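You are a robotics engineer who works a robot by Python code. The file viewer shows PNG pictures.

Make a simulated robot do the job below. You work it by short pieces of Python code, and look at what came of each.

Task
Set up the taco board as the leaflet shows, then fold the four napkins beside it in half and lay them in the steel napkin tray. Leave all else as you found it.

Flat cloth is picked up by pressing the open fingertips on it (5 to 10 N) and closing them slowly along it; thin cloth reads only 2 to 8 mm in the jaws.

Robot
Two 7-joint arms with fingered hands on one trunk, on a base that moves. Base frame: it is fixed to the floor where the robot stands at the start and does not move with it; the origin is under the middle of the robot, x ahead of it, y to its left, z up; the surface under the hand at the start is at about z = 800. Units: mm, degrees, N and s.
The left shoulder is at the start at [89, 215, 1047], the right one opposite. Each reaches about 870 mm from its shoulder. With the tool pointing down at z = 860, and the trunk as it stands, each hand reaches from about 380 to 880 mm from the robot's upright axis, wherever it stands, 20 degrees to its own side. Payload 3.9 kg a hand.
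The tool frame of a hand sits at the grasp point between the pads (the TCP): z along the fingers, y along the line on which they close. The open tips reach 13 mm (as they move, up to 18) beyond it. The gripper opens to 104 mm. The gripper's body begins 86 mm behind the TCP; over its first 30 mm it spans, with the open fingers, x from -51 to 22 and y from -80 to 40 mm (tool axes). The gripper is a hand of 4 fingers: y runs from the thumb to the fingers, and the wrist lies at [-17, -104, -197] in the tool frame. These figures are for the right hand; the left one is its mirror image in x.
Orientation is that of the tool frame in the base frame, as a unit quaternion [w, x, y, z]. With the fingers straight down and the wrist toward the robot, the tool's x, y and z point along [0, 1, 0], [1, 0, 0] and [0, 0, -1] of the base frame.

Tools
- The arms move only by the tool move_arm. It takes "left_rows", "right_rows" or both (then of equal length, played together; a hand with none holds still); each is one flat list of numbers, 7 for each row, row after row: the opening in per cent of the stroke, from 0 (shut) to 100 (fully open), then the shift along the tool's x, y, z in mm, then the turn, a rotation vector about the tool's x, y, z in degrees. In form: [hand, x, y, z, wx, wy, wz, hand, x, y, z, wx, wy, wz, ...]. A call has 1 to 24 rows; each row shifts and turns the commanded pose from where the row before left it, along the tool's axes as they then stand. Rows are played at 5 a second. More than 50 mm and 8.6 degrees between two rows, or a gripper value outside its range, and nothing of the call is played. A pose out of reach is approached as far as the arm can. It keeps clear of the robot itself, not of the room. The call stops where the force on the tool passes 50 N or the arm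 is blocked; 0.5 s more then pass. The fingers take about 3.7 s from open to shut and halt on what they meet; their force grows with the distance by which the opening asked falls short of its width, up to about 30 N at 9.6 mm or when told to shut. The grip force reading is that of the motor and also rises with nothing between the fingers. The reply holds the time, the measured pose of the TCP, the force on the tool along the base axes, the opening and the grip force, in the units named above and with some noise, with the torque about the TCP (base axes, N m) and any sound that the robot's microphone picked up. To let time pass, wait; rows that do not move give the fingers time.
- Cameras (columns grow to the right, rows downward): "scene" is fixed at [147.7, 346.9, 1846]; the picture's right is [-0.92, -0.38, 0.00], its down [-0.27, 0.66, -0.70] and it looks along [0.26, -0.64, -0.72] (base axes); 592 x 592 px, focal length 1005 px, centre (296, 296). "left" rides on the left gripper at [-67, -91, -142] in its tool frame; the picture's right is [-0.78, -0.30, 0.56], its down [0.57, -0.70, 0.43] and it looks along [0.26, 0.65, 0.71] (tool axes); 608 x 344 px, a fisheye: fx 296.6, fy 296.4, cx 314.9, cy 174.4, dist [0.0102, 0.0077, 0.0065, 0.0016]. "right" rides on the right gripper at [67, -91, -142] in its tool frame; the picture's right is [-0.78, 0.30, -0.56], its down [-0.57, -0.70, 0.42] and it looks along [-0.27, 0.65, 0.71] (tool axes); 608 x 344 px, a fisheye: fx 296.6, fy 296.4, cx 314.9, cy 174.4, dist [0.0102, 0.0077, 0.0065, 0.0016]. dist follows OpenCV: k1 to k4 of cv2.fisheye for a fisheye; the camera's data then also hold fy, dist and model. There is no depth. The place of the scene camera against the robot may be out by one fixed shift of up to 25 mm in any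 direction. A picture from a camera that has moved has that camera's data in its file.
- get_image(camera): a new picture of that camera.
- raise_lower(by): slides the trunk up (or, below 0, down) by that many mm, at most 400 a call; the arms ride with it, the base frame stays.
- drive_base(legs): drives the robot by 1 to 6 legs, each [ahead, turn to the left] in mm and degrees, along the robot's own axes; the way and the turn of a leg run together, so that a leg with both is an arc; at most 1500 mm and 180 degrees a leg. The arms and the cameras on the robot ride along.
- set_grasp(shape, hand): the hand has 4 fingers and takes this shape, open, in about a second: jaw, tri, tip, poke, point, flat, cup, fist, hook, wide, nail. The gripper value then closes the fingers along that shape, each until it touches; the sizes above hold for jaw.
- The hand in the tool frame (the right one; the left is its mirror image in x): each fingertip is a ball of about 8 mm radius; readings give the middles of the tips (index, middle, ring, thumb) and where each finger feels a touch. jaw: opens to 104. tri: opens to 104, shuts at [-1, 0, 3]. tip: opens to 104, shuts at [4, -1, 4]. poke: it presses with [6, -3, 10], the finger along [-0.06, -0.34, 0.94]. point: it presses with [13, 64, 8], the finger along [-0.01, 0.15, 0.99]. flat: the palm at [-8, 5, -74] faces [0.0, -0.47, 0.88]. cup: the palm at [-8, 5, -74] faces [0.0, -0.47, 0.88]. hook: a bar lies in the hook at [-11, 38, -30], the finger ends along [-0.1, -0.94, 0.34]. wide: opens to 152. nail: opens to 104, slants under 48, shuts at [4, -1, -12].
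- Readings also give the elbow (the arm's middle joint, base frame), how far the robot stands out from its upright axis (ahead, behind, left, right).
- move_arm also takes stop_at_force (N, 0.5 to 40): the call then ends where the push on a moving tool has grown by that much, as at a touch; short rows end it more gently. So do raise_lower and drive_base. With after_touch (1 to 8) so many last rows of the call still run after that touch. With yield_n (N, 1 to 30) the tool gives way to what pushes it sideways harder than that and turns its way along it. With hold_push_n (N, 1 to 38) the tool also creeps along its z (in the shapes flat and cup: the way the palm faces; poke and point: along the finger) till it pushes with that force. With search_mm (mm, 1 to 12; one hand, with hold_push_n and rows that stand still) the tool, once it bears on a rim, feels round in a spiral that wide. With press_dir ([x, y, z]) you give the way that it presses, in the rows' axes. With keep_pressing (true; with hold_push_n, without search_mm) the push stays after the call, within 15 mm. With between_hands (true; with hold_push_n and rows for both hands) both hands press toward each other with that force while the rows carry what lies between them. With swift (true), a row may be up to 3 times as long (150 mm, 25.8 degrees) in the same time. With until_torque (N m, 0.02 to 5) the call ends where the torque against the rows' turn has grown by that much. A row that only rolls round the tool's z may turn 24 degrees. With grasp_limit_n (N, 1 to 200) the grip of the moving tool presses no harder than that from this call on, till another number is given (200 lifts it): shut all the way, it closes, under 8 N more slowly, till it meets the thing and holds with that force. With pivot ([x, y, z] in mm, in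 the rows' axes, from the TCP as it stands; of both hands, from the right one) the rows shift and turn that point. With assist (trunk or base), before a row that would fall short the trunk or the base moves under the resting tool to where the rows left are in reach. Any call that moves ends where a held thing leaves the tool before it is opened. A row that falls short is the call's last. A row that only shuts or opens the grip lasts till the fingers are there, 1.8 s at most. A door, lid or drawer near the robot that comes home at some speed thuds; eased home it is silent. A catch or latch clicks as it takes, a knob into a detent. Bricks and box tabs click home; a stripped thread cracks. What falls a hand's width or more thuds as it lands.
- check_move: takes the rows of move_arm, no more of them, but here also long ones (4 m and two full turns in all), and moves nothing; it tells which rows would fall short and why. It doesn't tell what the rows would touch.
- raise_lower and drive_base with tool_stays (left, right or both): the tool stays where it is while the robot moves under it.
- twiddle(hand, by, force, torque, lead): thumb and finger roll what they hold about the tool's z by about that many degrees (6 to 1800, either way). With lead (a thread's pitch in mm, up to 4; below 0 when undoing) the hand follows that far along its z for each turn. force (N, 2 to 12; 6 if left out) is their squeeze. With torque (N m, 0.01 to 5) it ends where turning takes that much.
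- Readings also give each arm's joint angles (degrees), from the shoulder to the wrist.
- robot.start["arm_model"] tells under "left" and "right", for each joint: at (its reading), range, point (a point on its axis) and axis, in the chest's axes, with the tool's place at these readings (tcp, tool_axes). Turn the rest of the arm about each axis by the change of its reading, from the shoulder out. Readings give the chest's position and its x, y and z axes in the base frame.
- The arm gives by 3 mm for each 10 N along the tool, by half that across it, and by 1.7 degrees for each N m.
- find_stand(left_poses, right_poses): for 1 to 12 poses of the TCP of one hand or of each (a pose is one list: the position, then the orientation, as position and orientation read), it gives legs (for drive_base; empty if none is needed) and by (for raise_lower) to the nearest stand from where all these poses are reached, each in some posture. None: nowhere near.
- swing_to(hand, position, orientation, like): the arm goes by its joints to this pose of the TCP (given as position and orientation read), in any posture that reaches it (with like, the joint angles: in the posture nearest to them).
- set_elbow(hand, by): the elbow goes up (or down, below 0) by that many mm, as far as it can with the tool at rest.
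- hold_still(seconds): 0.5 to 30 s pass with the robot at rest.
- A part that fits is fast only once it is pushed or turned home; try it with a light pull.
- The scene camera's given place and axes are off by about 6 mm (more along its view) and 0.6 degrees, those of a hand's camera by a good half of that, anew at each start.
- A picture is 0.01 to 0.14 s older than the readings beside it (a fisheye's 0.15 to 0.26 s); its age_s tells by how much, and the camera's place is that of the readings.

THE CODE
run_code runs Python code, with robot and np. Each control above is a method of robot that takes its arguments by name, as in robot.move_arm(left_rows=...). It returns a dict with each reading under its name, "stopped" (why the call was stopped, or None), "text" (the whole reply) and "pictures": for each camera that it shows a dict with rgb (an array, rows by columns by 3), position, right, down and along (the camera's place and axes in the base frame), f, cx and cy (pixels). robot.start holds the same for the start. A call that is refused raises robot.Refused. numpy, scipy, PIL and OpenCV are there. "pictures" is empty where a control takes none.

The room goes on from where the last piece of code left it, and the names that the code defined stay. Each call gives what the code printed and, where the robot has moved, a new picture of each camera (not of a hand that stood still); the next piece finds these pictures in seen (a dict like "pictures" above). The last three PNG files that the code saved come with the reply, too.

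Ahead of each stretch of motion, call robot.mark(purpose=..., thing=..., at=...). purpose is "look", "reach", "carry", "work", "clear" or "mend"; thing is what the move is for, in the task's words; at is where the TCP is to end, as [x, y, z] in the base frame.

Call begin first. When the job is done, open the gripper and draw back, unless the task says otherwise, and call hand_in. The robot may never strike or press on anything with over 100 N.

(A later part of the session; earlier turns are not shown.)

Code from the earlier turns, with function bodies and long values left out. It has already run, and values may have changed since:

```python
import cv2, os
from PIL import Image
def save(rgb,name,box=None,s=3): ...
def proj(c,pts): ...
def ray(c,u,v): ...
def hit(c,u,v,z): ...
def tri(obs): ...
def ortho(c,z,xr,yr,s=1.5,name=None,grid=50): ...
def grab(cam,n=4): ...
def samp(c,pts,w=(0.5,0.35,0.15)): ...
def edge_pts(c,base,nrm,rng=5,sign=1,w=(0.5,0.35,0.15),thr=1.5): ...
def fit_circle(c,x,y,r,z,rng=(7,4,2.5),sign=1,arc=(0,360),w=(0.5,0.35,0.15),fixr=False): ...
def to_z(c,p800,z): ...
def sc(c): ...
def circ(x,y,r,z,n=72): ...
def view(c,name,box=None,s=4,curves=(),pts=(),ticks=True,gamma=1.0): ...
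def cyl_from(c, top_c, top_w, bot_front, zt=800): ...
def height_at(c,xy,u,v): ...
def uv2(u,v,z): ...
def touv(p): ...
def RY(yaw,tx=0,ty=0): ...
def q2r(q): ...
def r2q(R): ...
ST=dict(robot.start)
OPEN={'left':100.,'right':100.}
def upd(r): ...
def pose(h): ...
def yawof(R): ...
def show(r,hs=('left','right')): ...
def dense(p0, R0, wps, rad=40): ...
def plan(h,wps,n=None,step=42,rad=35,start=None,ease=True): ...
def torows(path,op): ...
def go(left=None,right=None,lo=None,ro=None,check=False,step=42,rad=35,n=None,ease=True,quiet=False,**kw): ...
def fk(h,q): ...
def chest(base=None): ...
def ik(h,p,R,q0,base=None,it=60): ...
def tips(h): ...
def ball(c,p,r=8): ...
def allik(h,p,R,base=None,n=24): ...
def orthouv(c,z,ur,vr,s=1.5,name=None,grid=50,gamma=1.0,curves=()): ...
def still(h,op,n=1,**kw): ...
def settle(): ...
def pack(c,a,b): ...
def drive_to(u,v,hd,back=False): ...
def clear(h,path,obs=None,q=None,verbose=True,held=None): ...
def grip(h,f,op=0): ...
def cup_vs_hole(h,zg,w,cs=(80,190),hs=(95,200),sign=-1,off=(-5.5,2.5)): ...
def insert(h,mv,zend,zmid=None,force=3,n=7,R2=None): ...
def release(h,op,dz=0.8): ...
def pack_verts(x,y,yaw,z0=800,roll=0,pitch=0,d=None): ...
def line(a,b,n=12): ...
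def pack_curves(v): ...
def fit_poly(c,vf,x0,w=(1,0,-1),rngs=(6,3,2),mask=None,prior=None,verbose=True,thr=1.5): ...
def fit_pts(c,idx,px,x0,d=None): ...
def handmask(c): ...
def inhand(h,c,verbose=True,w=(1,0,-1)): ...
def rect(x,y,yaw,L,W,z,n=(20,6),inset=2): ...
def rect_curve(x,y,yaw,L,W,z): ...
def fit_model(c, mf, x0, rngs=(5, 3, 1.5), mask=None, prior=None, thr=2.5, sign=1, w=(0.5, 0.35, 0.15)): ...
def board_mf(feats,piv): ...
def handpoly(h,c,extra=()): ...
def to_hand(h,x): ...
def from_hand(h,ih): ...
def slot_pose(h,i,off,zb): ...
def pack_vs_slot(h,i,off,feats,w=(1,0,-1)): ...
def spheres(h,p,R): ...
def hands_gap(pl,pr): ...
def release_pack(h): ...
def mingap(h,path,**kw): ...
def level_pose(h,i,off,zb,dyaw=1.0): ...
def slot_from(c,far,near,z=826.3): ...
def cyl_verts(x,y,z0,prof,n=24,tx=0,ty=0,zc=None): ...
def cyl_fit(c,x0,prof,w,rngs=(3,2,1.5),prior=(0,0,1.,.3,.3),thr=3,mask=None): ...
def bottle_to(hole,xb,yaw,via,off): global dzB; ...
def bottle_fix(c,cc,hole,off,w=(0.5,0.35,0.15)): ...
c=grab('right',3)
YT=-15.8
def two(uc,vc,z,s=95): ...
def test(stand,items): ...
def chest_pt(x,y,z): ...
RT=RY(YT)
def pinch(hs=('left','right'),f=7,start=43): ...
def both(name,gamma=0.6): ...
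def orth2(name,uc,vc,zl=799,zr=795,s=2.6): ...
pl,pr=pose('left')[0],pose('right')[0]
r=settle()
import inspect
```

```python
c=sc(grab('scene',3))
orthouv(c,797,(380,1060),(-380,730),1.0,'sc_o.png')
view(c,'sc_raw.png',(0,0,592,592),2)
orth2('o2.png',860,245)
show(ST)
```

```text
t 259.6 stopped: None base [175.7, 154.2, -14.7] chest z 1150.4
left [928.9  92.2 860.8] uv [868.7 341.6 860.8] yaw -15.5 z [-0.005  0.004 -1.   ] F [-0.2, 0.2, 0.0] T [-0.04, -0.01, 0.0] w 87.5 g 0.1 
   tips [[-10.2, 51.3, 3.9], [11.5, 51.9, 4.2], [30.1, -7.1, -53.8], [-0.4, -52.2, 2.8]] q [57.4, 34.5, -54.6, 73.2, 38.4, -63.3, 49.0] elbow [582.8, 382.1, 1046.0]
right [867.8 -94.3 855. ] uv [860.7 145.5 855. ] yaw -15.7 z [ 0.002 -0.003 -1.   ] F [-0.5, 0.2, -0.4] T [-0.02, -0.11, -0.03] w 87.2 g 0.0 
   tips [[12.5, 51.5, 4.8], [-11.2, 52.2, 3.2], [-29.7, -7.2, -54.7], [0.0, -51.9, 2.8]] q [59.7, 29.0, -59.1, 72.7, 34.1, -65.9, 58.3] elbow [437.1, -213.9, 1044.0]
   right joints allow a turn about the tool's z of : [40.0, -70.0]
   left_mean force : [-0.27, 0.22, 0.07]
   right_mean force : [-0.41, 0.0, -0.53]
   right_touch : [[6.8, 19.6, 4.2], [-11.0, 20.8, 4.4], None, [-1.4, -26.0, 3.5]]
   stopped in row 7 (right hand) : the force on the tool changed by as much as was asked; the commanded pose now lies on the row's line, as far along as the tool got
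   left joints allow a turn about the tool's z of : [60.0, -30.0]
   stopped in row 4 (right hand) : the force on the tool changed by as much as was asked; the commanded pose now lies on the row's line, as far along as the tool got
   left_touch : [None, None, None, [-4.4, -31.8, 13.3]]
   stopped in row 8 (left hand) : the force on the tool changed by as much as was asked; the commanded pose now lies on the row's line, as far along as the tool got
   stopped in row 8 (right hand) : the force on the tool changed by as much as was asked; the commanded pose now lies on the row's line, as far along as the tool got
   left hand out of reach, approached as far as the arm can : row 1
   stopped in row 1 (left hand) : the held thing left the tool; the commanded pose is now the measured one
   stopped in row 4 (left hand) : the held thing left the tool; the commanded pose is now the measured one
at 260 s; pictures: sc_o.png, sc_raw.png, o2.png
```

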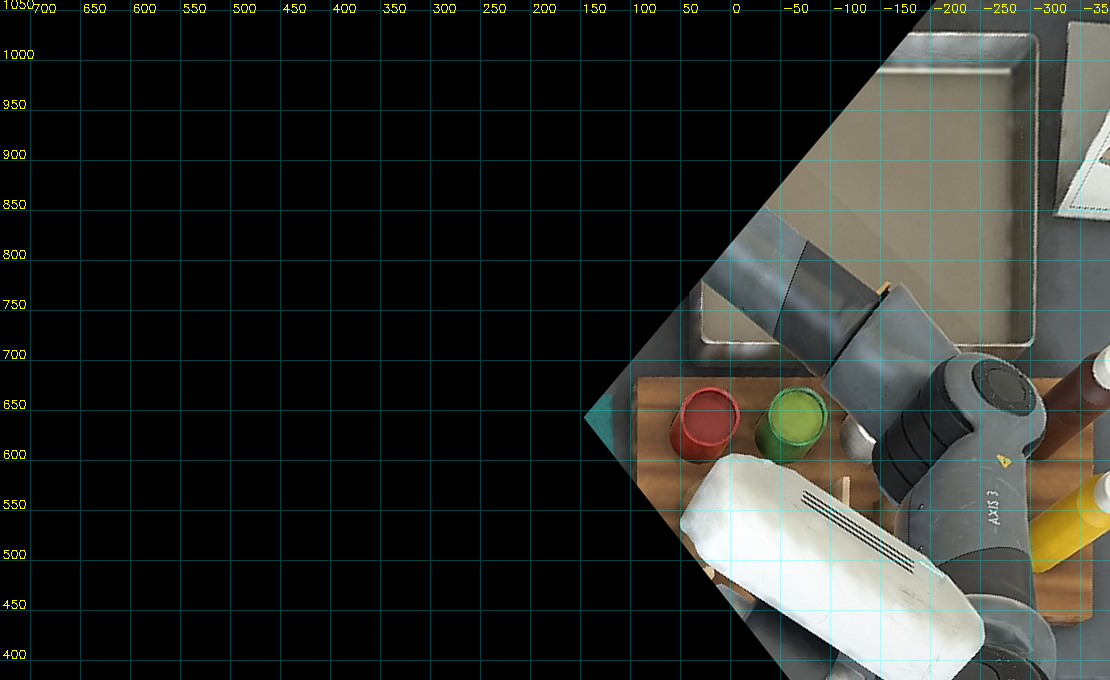

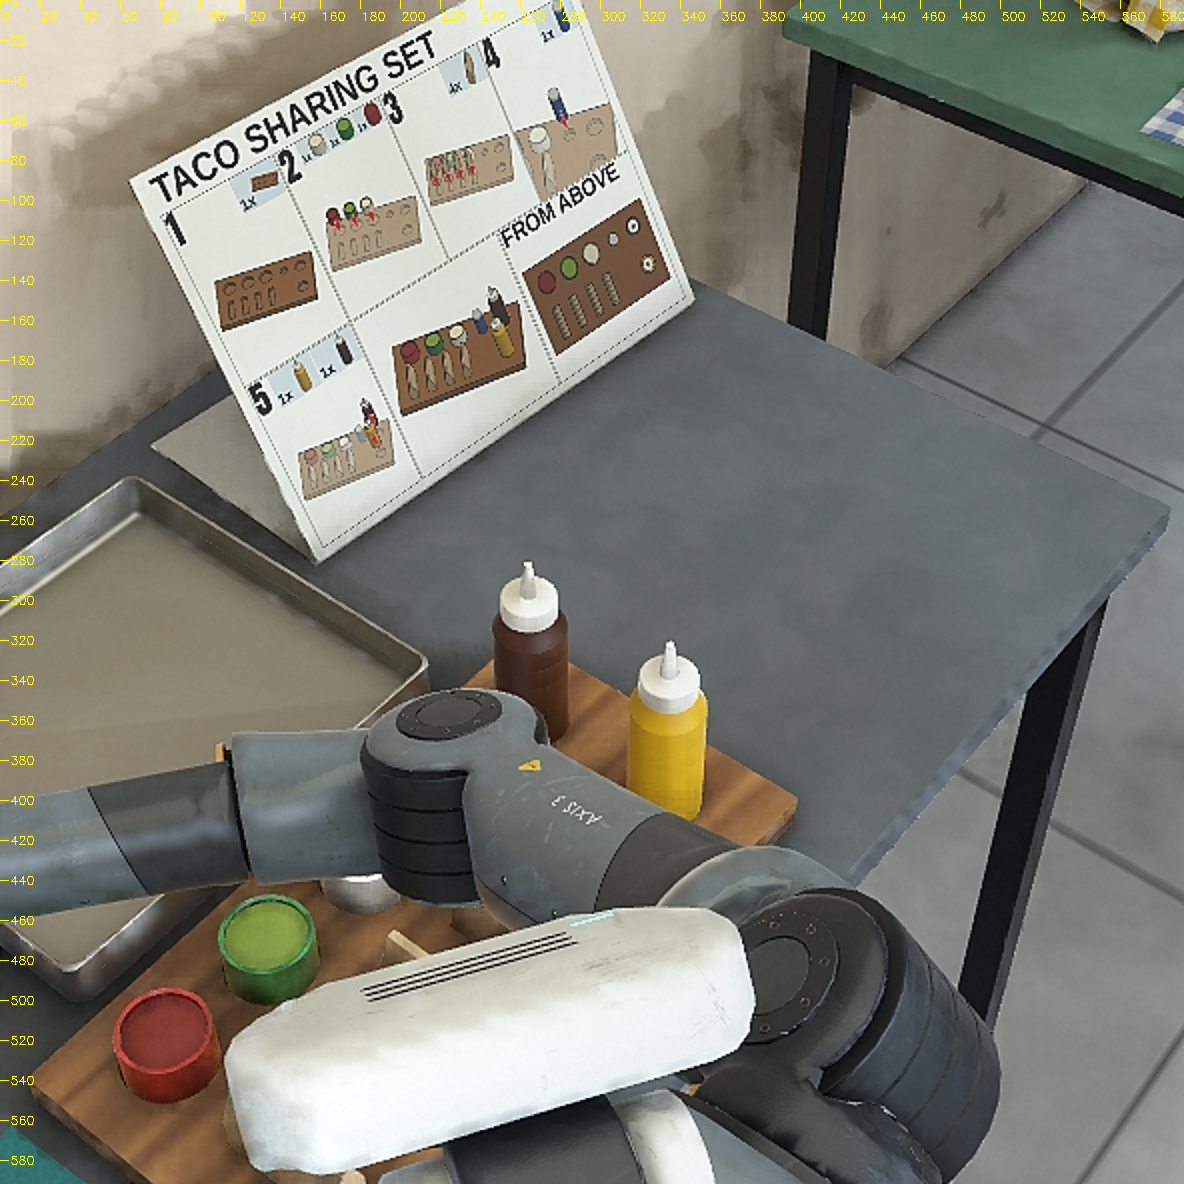

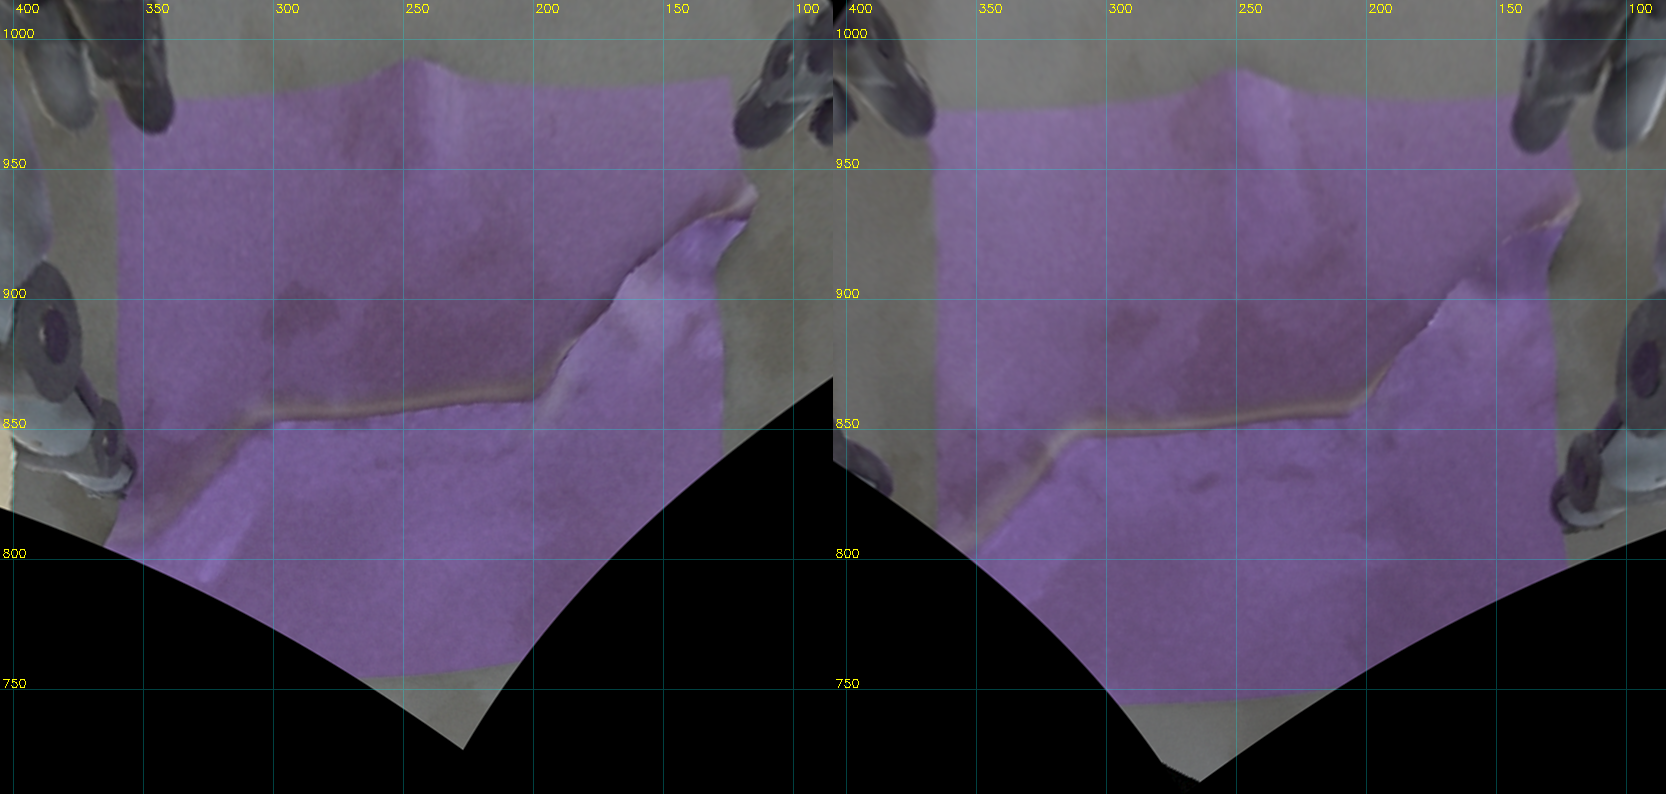

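```python
Lg=grab('left',6); Rg=grab('right',6)
def enh(im):
    g=im.astype(float); m=cv2.GaussianBlur(g,(0,0),25); return np.clip(128+(g-m)*4+(m-128)*0.5,0,255).astype(np.uint8)
Image.fromarray(enh(view(Rg,None,(0,20,340,300),4.5))).save('a.png')
Image.fromarray(enh(view(Lg,None,(290,20,608,344),4))).save('b.png')
```

```text
at 260 s; pictures: a.png, b.png
```

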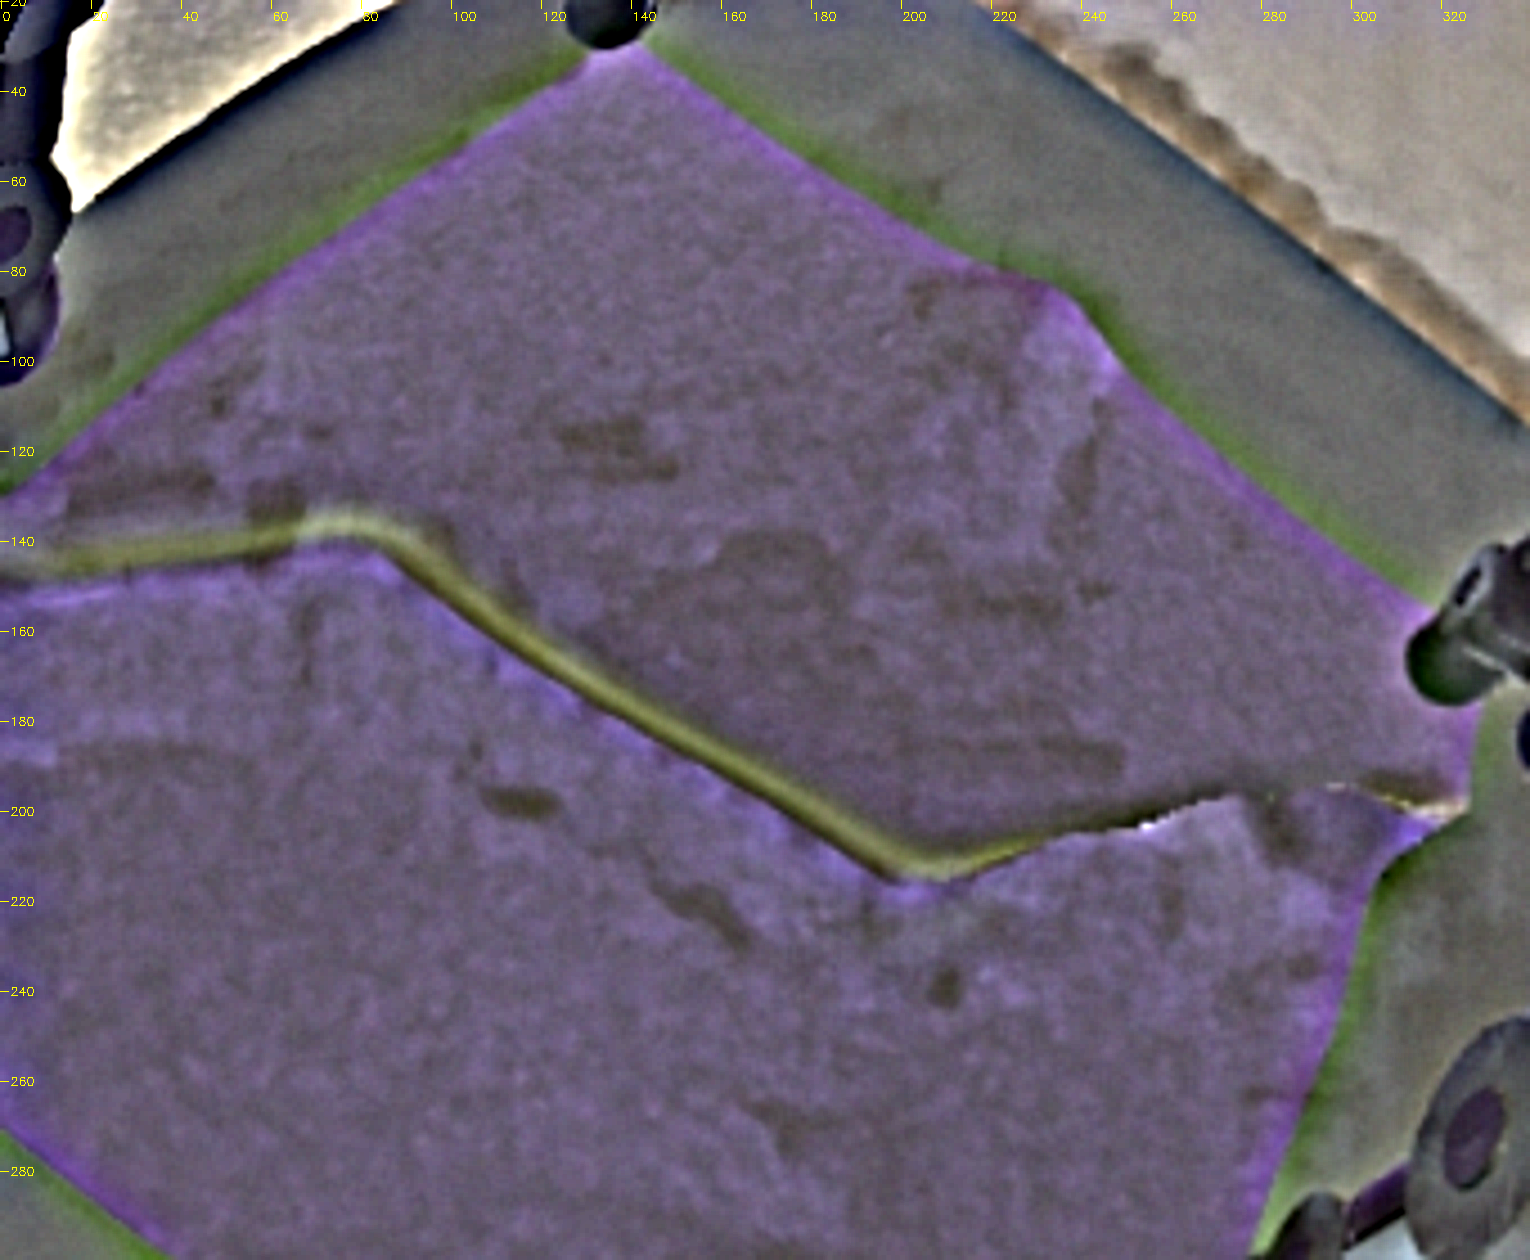

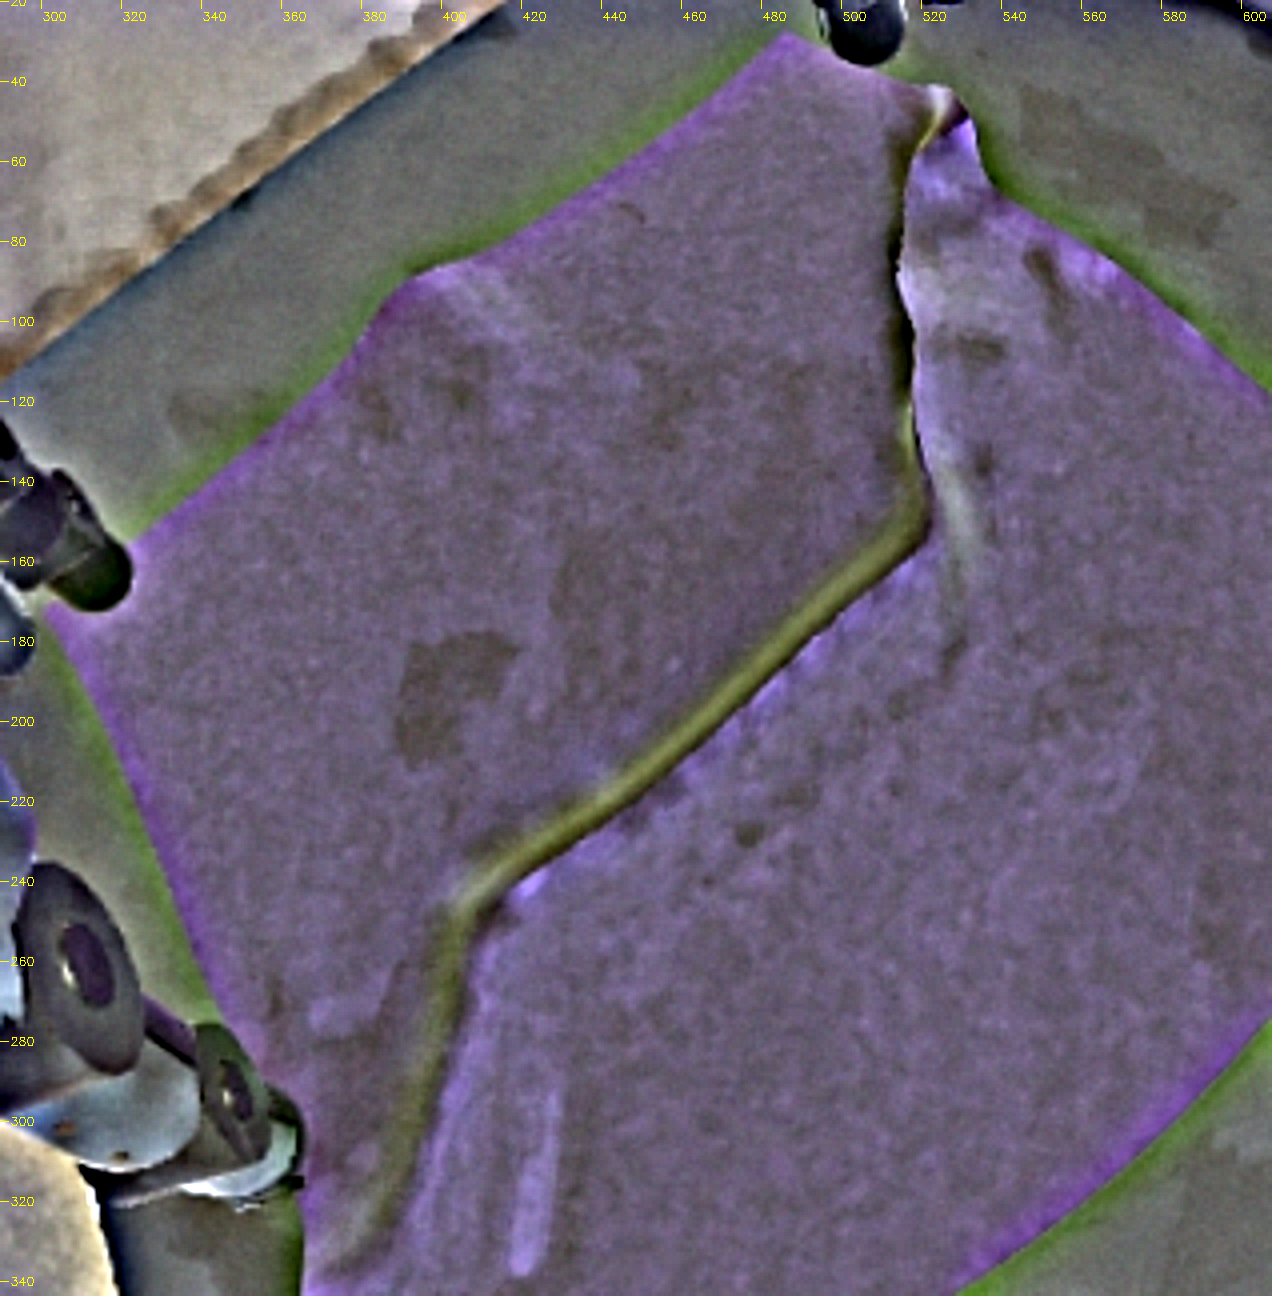

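```python
pl=uv2(871,343,816); pr=uv2(891,150,811)
robot.mark(purpose='reach',thing='purple napkin',at=[float(x) for x in pr])
r=go(left=[(pl,RY(YT,-1.0))],right=[(pr,RY(YT,-1.0))],lo=79,ro=66,n=5)
r=upd(robot.move_arm(left_rows=[79.,0,0,0,0,0,0]*5,right_rows=[66.,0,0,0,0,0,0]*5,hold_push_n=8)); show(r)
both('now.png'); orth2('o2.png',860,245)
```

```text
t 261.0 stopped: None base [175.7, 154.2, -14.7] chest z 1150.4
left [931.5  92.3 816. ] uv [871.2 342.4 816. ] yaw -16.3 z [ 0.014 -0.005 -1.   ] F [0.1, 0.4, 0.1] T [-0.04, 0.02, -0.01] w 83.4 g 0.1 
   tips [[-10.7, 48.1, 4.2], [11.1, 48.5, 3.8], [30.1, -7.1, -53.8], [-0.2, -50.2, 2.5]] q [54.6, 32.1, -56.3, 68.8, 35.0, -57.0, 49.4] elbow [574.9, 376.2, 1027.9]
right [897.7 -99.2 811.8] uv [890.8 149.  811.8] yaw -15.7 z [ 0.013 -0.008 -1.   ] F [-0.7, 0.0, -0.3] T [0.01, -0.12, 0.0] w 67.8 g 0.1 
   tips [[10.7, 41.9, 4.1], [-10.1, 41.7, 4.3], [-29.7, -7.2, -54.7], [-0.4, -41.5, 3.0]] q [61.6, 21.3, -61.7, 56.0, 33.9, -56.5, 55.6] elbow [452.9, -176.1, 1039.0]
   left joints allow a turn about the tool's z of : [60.0, -40.0]
   right joints allow a turn about the tool's z of : [30.0, -50.0]
t 262.4 stopped: None base [175.8, 154.2, -14.7] chest z 1150.4
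left [931.3  92.7 811.9] uv [870.9 342.8 811.9] yaw -16.3 z [ 0.016 -0.005 -1.   ] F [-0.1, 0.3, 8.3] T [0.04, 0.09, -0.03] w 82.0 g 0.0 
   tips [[-10.7, 48.1, 4.2], [11.1, 48.5, 3.8], [30.1, -7.1, -53.8], [-0.2, -50.2, 2.5]] q [54.5, 31.5, -56.4, 67.7, 34.7, -56.2, 49.2] elbow [575.0, 373.0, 1027.0]
right [897.3 -98.4 807.4] uv [890.2 149.6 807.4] yaw -16.1 z [ 0.016 -0.001 -1.   ] F [1.0, -0.4, 8.5] T [0.08, 0.31, -0.01] w 68.5 g 0.2 
   tips [[10.7, 41.9, 4.1], [-10.1, 41.7, 4.3], [-29.7, -7.2, -54.7], [-0.8, -42.1, 3.3]] q [61.5, 20.4, -61.7, 54.4, 33.8, -55.6, 55.7] elbow [453.0, -172.0, 1038.1]
   left_mean force : [0.17, 0.09, 4.98]
   right_mean force : [0.45, -0.17, 5.02]
   left joints allow a turn about the tool's z of : [60.0, -40.0]
   right joints allow a turn about the tool's z of : [30.0, -50.0]
at 263 s; pictures: scene, right, left, now.png, o2.png
```

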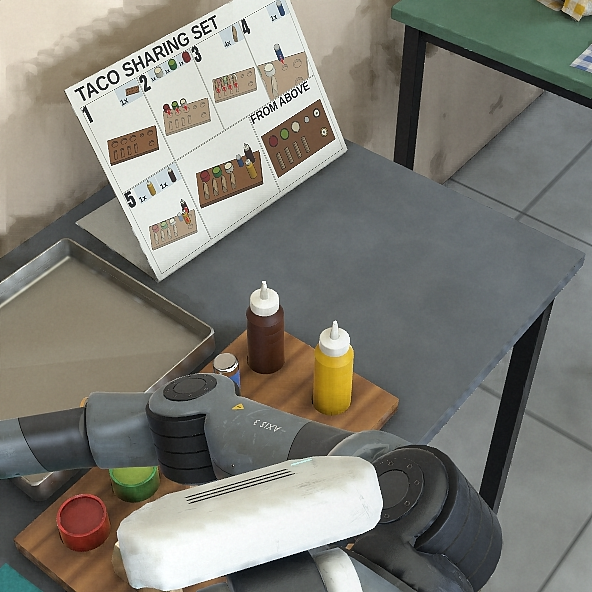

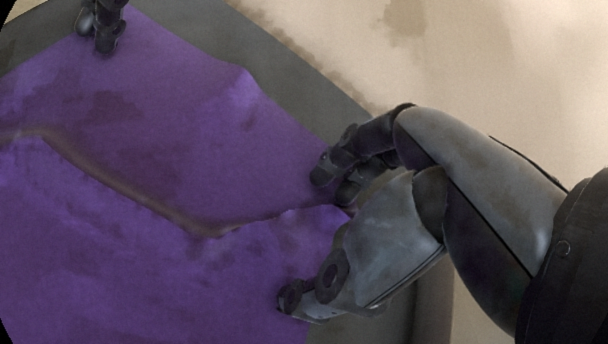

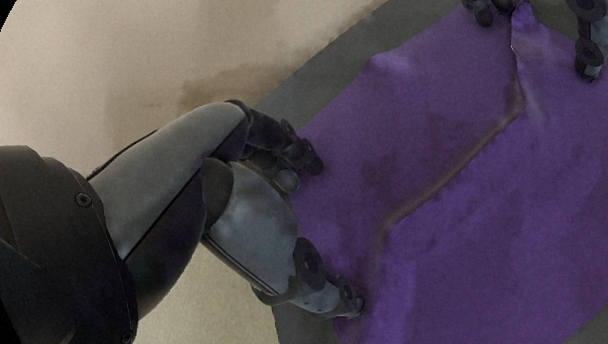

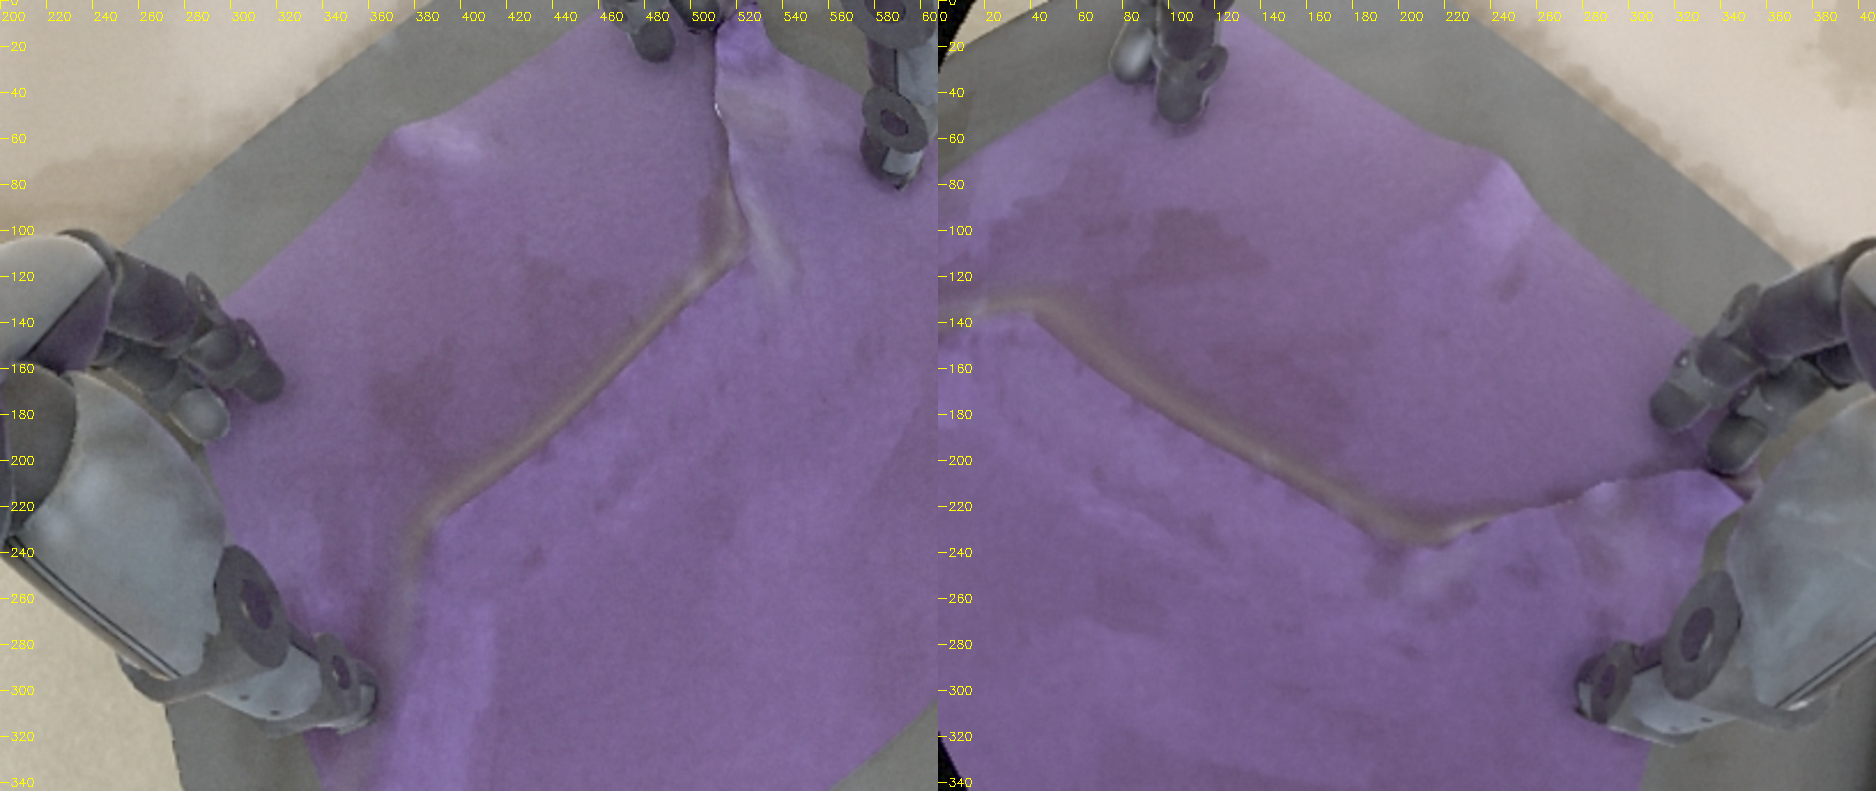

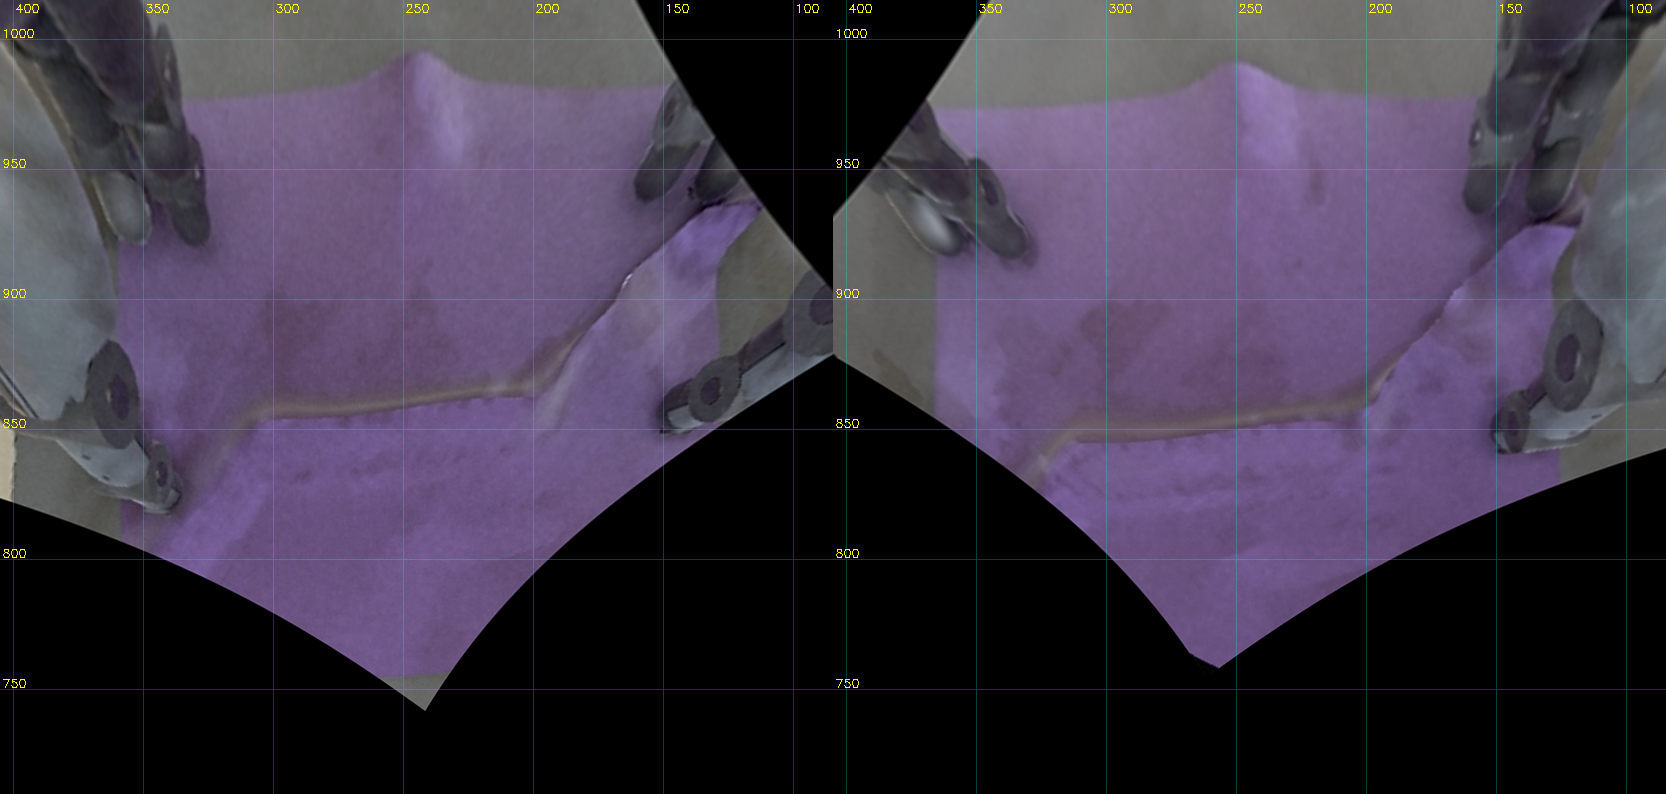

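```python
robot.mark(purpose='work',thing='purple napkin',at=[float(x) for x in uv2(874,150,807)])
r=upd(robot.move_arm(left_rows=[40.,0,0,0,0,0,0]*7,right_rows=[32.,0,-1.5,0,0,0,0]*7,hold_push_n=8,grasp_limit_n=14)); show(r)
OPEN['left']=40.;OPEN['right']=32.
both('now.png'); orth2('o2.png',860,245)
```

```text
t 264.4 stopped: stopped in row 7 (left hand): the held thing left the tool; the commanded pose is now the measured one base [175.9, 154.1, -14.7] chest z 1150.1
left [930.2  92.6 811. ] uv [869.8 342.4 811. ] yaw -16.3 z [ 0.011 -0.002 -1.   ] F [-0.2, 0.3, 0.6] T [-0.01, 0.0, 0.02] w 26.0 g 13.5 
   tips [[-8.2, 12.4, 1.9], [11.3, 17.1, 1.5], [29.6, -6.7, -61.5], [-0.9, -11.9, -0.9]] q [54.3, 31.8, -56.4, 68.3, 34.7, -56.7, 49.3] elbow [575.0, 375.1, 1026.1]
right [889.8 -95.1 806.8] uv [882.1 150.8 806.8] yaw -16.0 z [ 0.014 -0.002 -1.   ] F [-3.1, 0.9, 4.1] T [-0.03, 0.01, -0.01] w 19.7 g 8.8 
   tips [[8.5, 11.9, 1.9], [-11.5, 10.8, 2.5], [-29.9, -6.1, -62.5], [-0.7, -18.2, 2.4]] q [60.0, 22.0, -61.3, 58.7, 32.4, -57.2, 57.1] elbow [446.8, -180.9, 1033.1]
   left joints allow a turn about the tool's z of : [60.0, -30.0]
   right joints allow a turn about the tool's z of : [30.0, -50.0]
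   stopped in row 7 (left hand) : the held thing left the tool; the commanded pose is now the measured one
at 265 s; pictures: scene, right, left, now.png, o2.png
```

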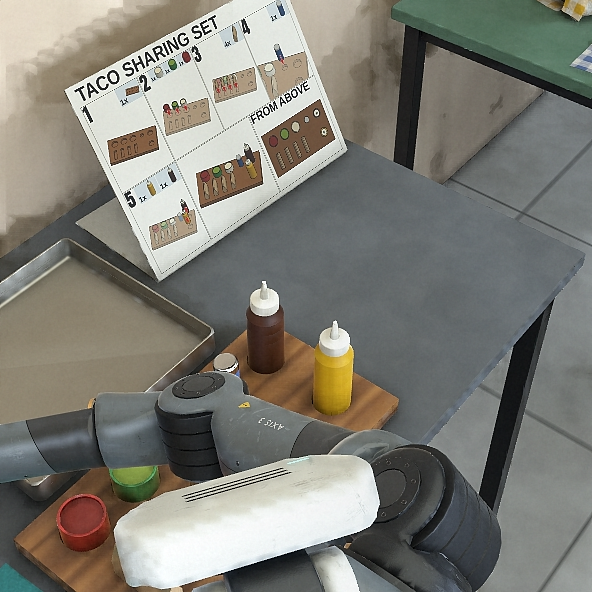

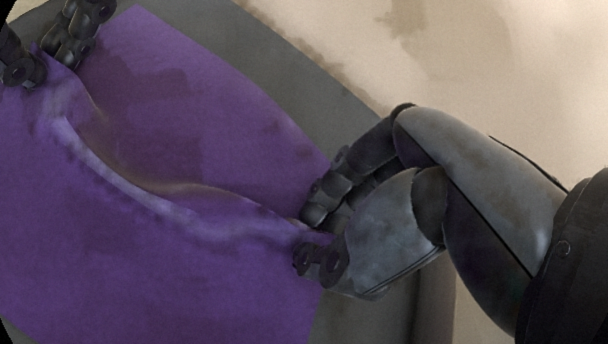

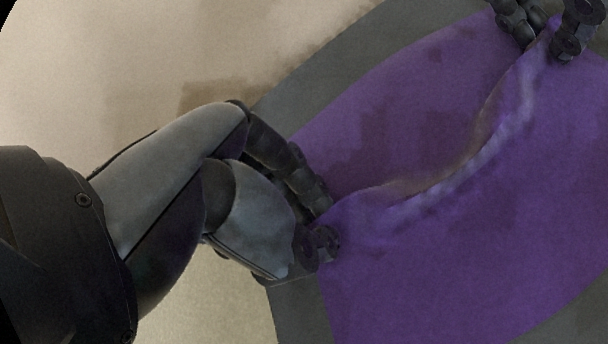

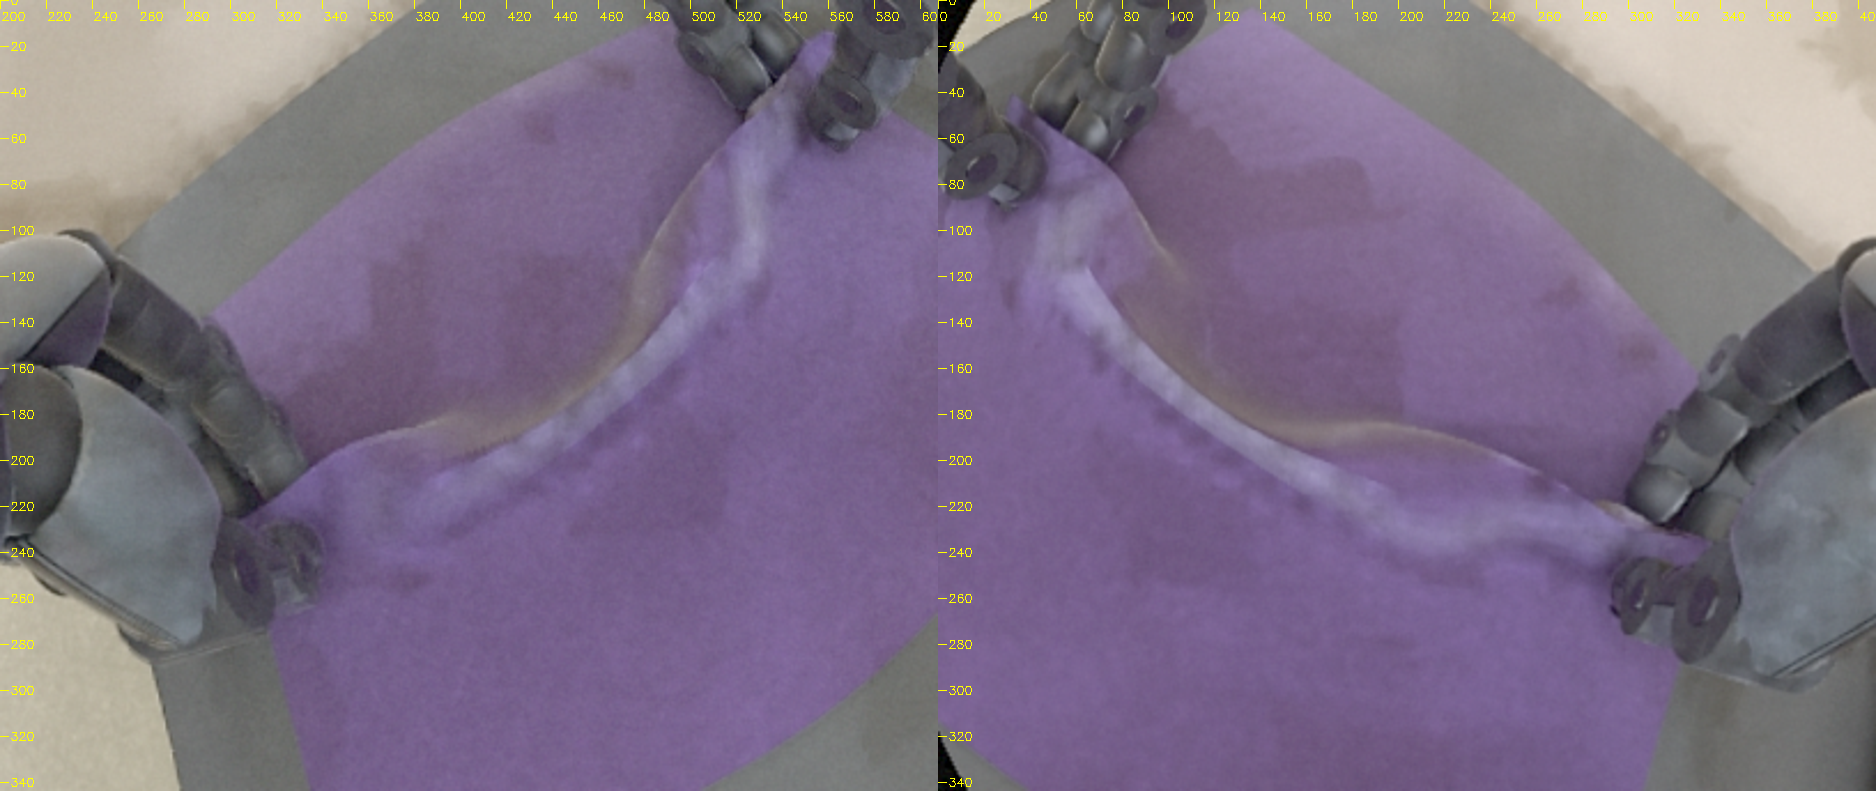

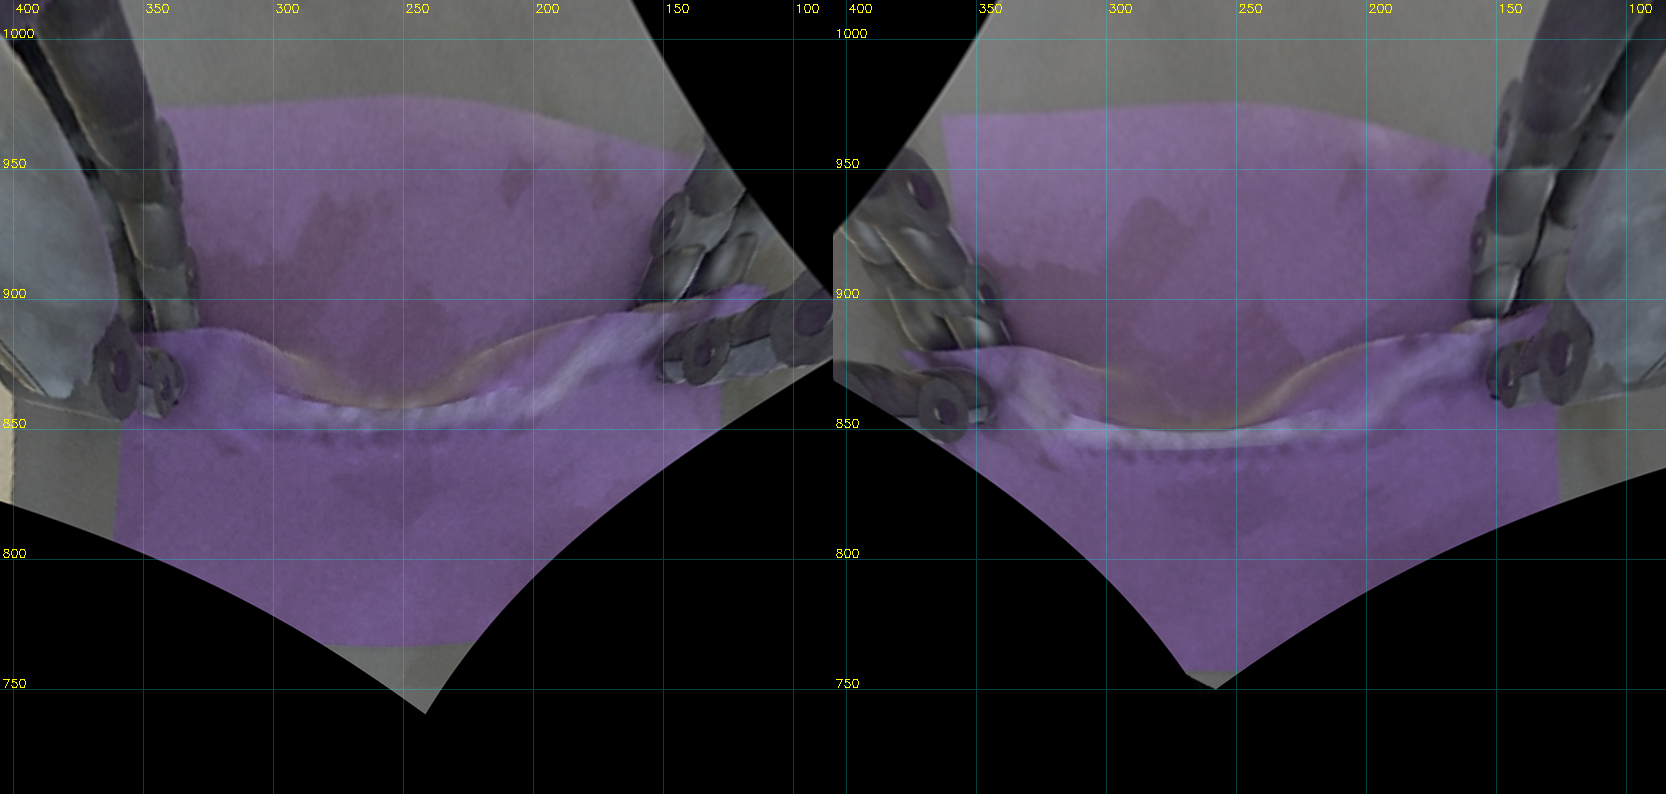

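```python
robot.mark(purpose='mend',thing='purple napkin',at=[float(x) for x in uv2(868,150,807)])
r=upd(robot.move_arm(left_rows=[0.,0,0,0,0,0,0]*11,right_rows=[75.,0,-1.4,0,0,0,0]*10+[75.,0,0,0,0,0,0],hold_push_n=6)); show(r)
OPEN['left']=0.;OPEN['right']=75.
settle(); show(ST) if 0 else None
for h in ('left','right'): print(h,touv(pose(h)[0]),ST[h+'_fingertips'],ST[h+'_grip_width'],ST[h+'_grasp_force'],ST[h+'_contact_force'],ST[h+'_wrist_torque'])
both('now.png'); orth2('o2.png',860,245)
```

```text
t 267.6 stopped: None base [175.8, 154.2, -14.7] chest z 1150.4
left [930.3  92.4 811.8] uv [870.  342.2 811.8] yaw -16.3 z [ 0.019 -0.006 -1.   ] F [-0.3, 1.1, 7.0] T [-0.1, 0.0, -0.01] w 5.5 g 13.9 
   tips [[-7.5, 4.1, 2.6], [10.7, 4.7, 2.2], [30.3, -3.8, -64.1], [-0.8, -11.0, 0.9]] q [54.1, 31.7, -56.3, 68.3, 34.2, -56.3, 49.5] elbow [573.9, 375.1, 1026.0]
right [876.7 -92.1 806.9] uv [868.7 150.1 806.9] yaw -16.0 z [ 0.01  0.   -1.  ] F [2.4, -0.6, 6.3] T [0.07, 0.25, -0.02] w 75.7 g 0.1 
   tips [[10.1, 47.0, 4.3], [-11.7, 46.3, 3.9], [-30.5, -7.4, -53.5], [0.3, -46.0, 4.0]] q [58.1, 23.9, -60.8, 63.6, 31.0, -59.3, 58.6] elbow [439.8, -192.2, 1027.0]
   left joints allow a turn about the tool's z of : [60.0, -30.0]
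   right joints allow a turn about the tool's z of : [30.0, -60.0]
left [870.  342.2 811.8] [[-7.5, 4.1, 2.6], [10.7, 4.7, 2.2], [30.3, -3.8, -64.1], [-0.8, -11.0, 0.9]] 5.5 13.9 [-0.4, 1.0, 7.0] [-0.08, -0.02, -0.01]
right [868.7 150.2 807.4] [[11.2, 46.2, 3.9], [-10.5, 46.2, 4.6], [-30.5, -7.4, -53.5], [0.3, -46.0, 4.0]] 78.7 0.1 [2.9, -0.8, 5.7] [0.05, 0.17, -0.02]
at 268 s; pictures: scene, right, left, now.png, o2.png
```

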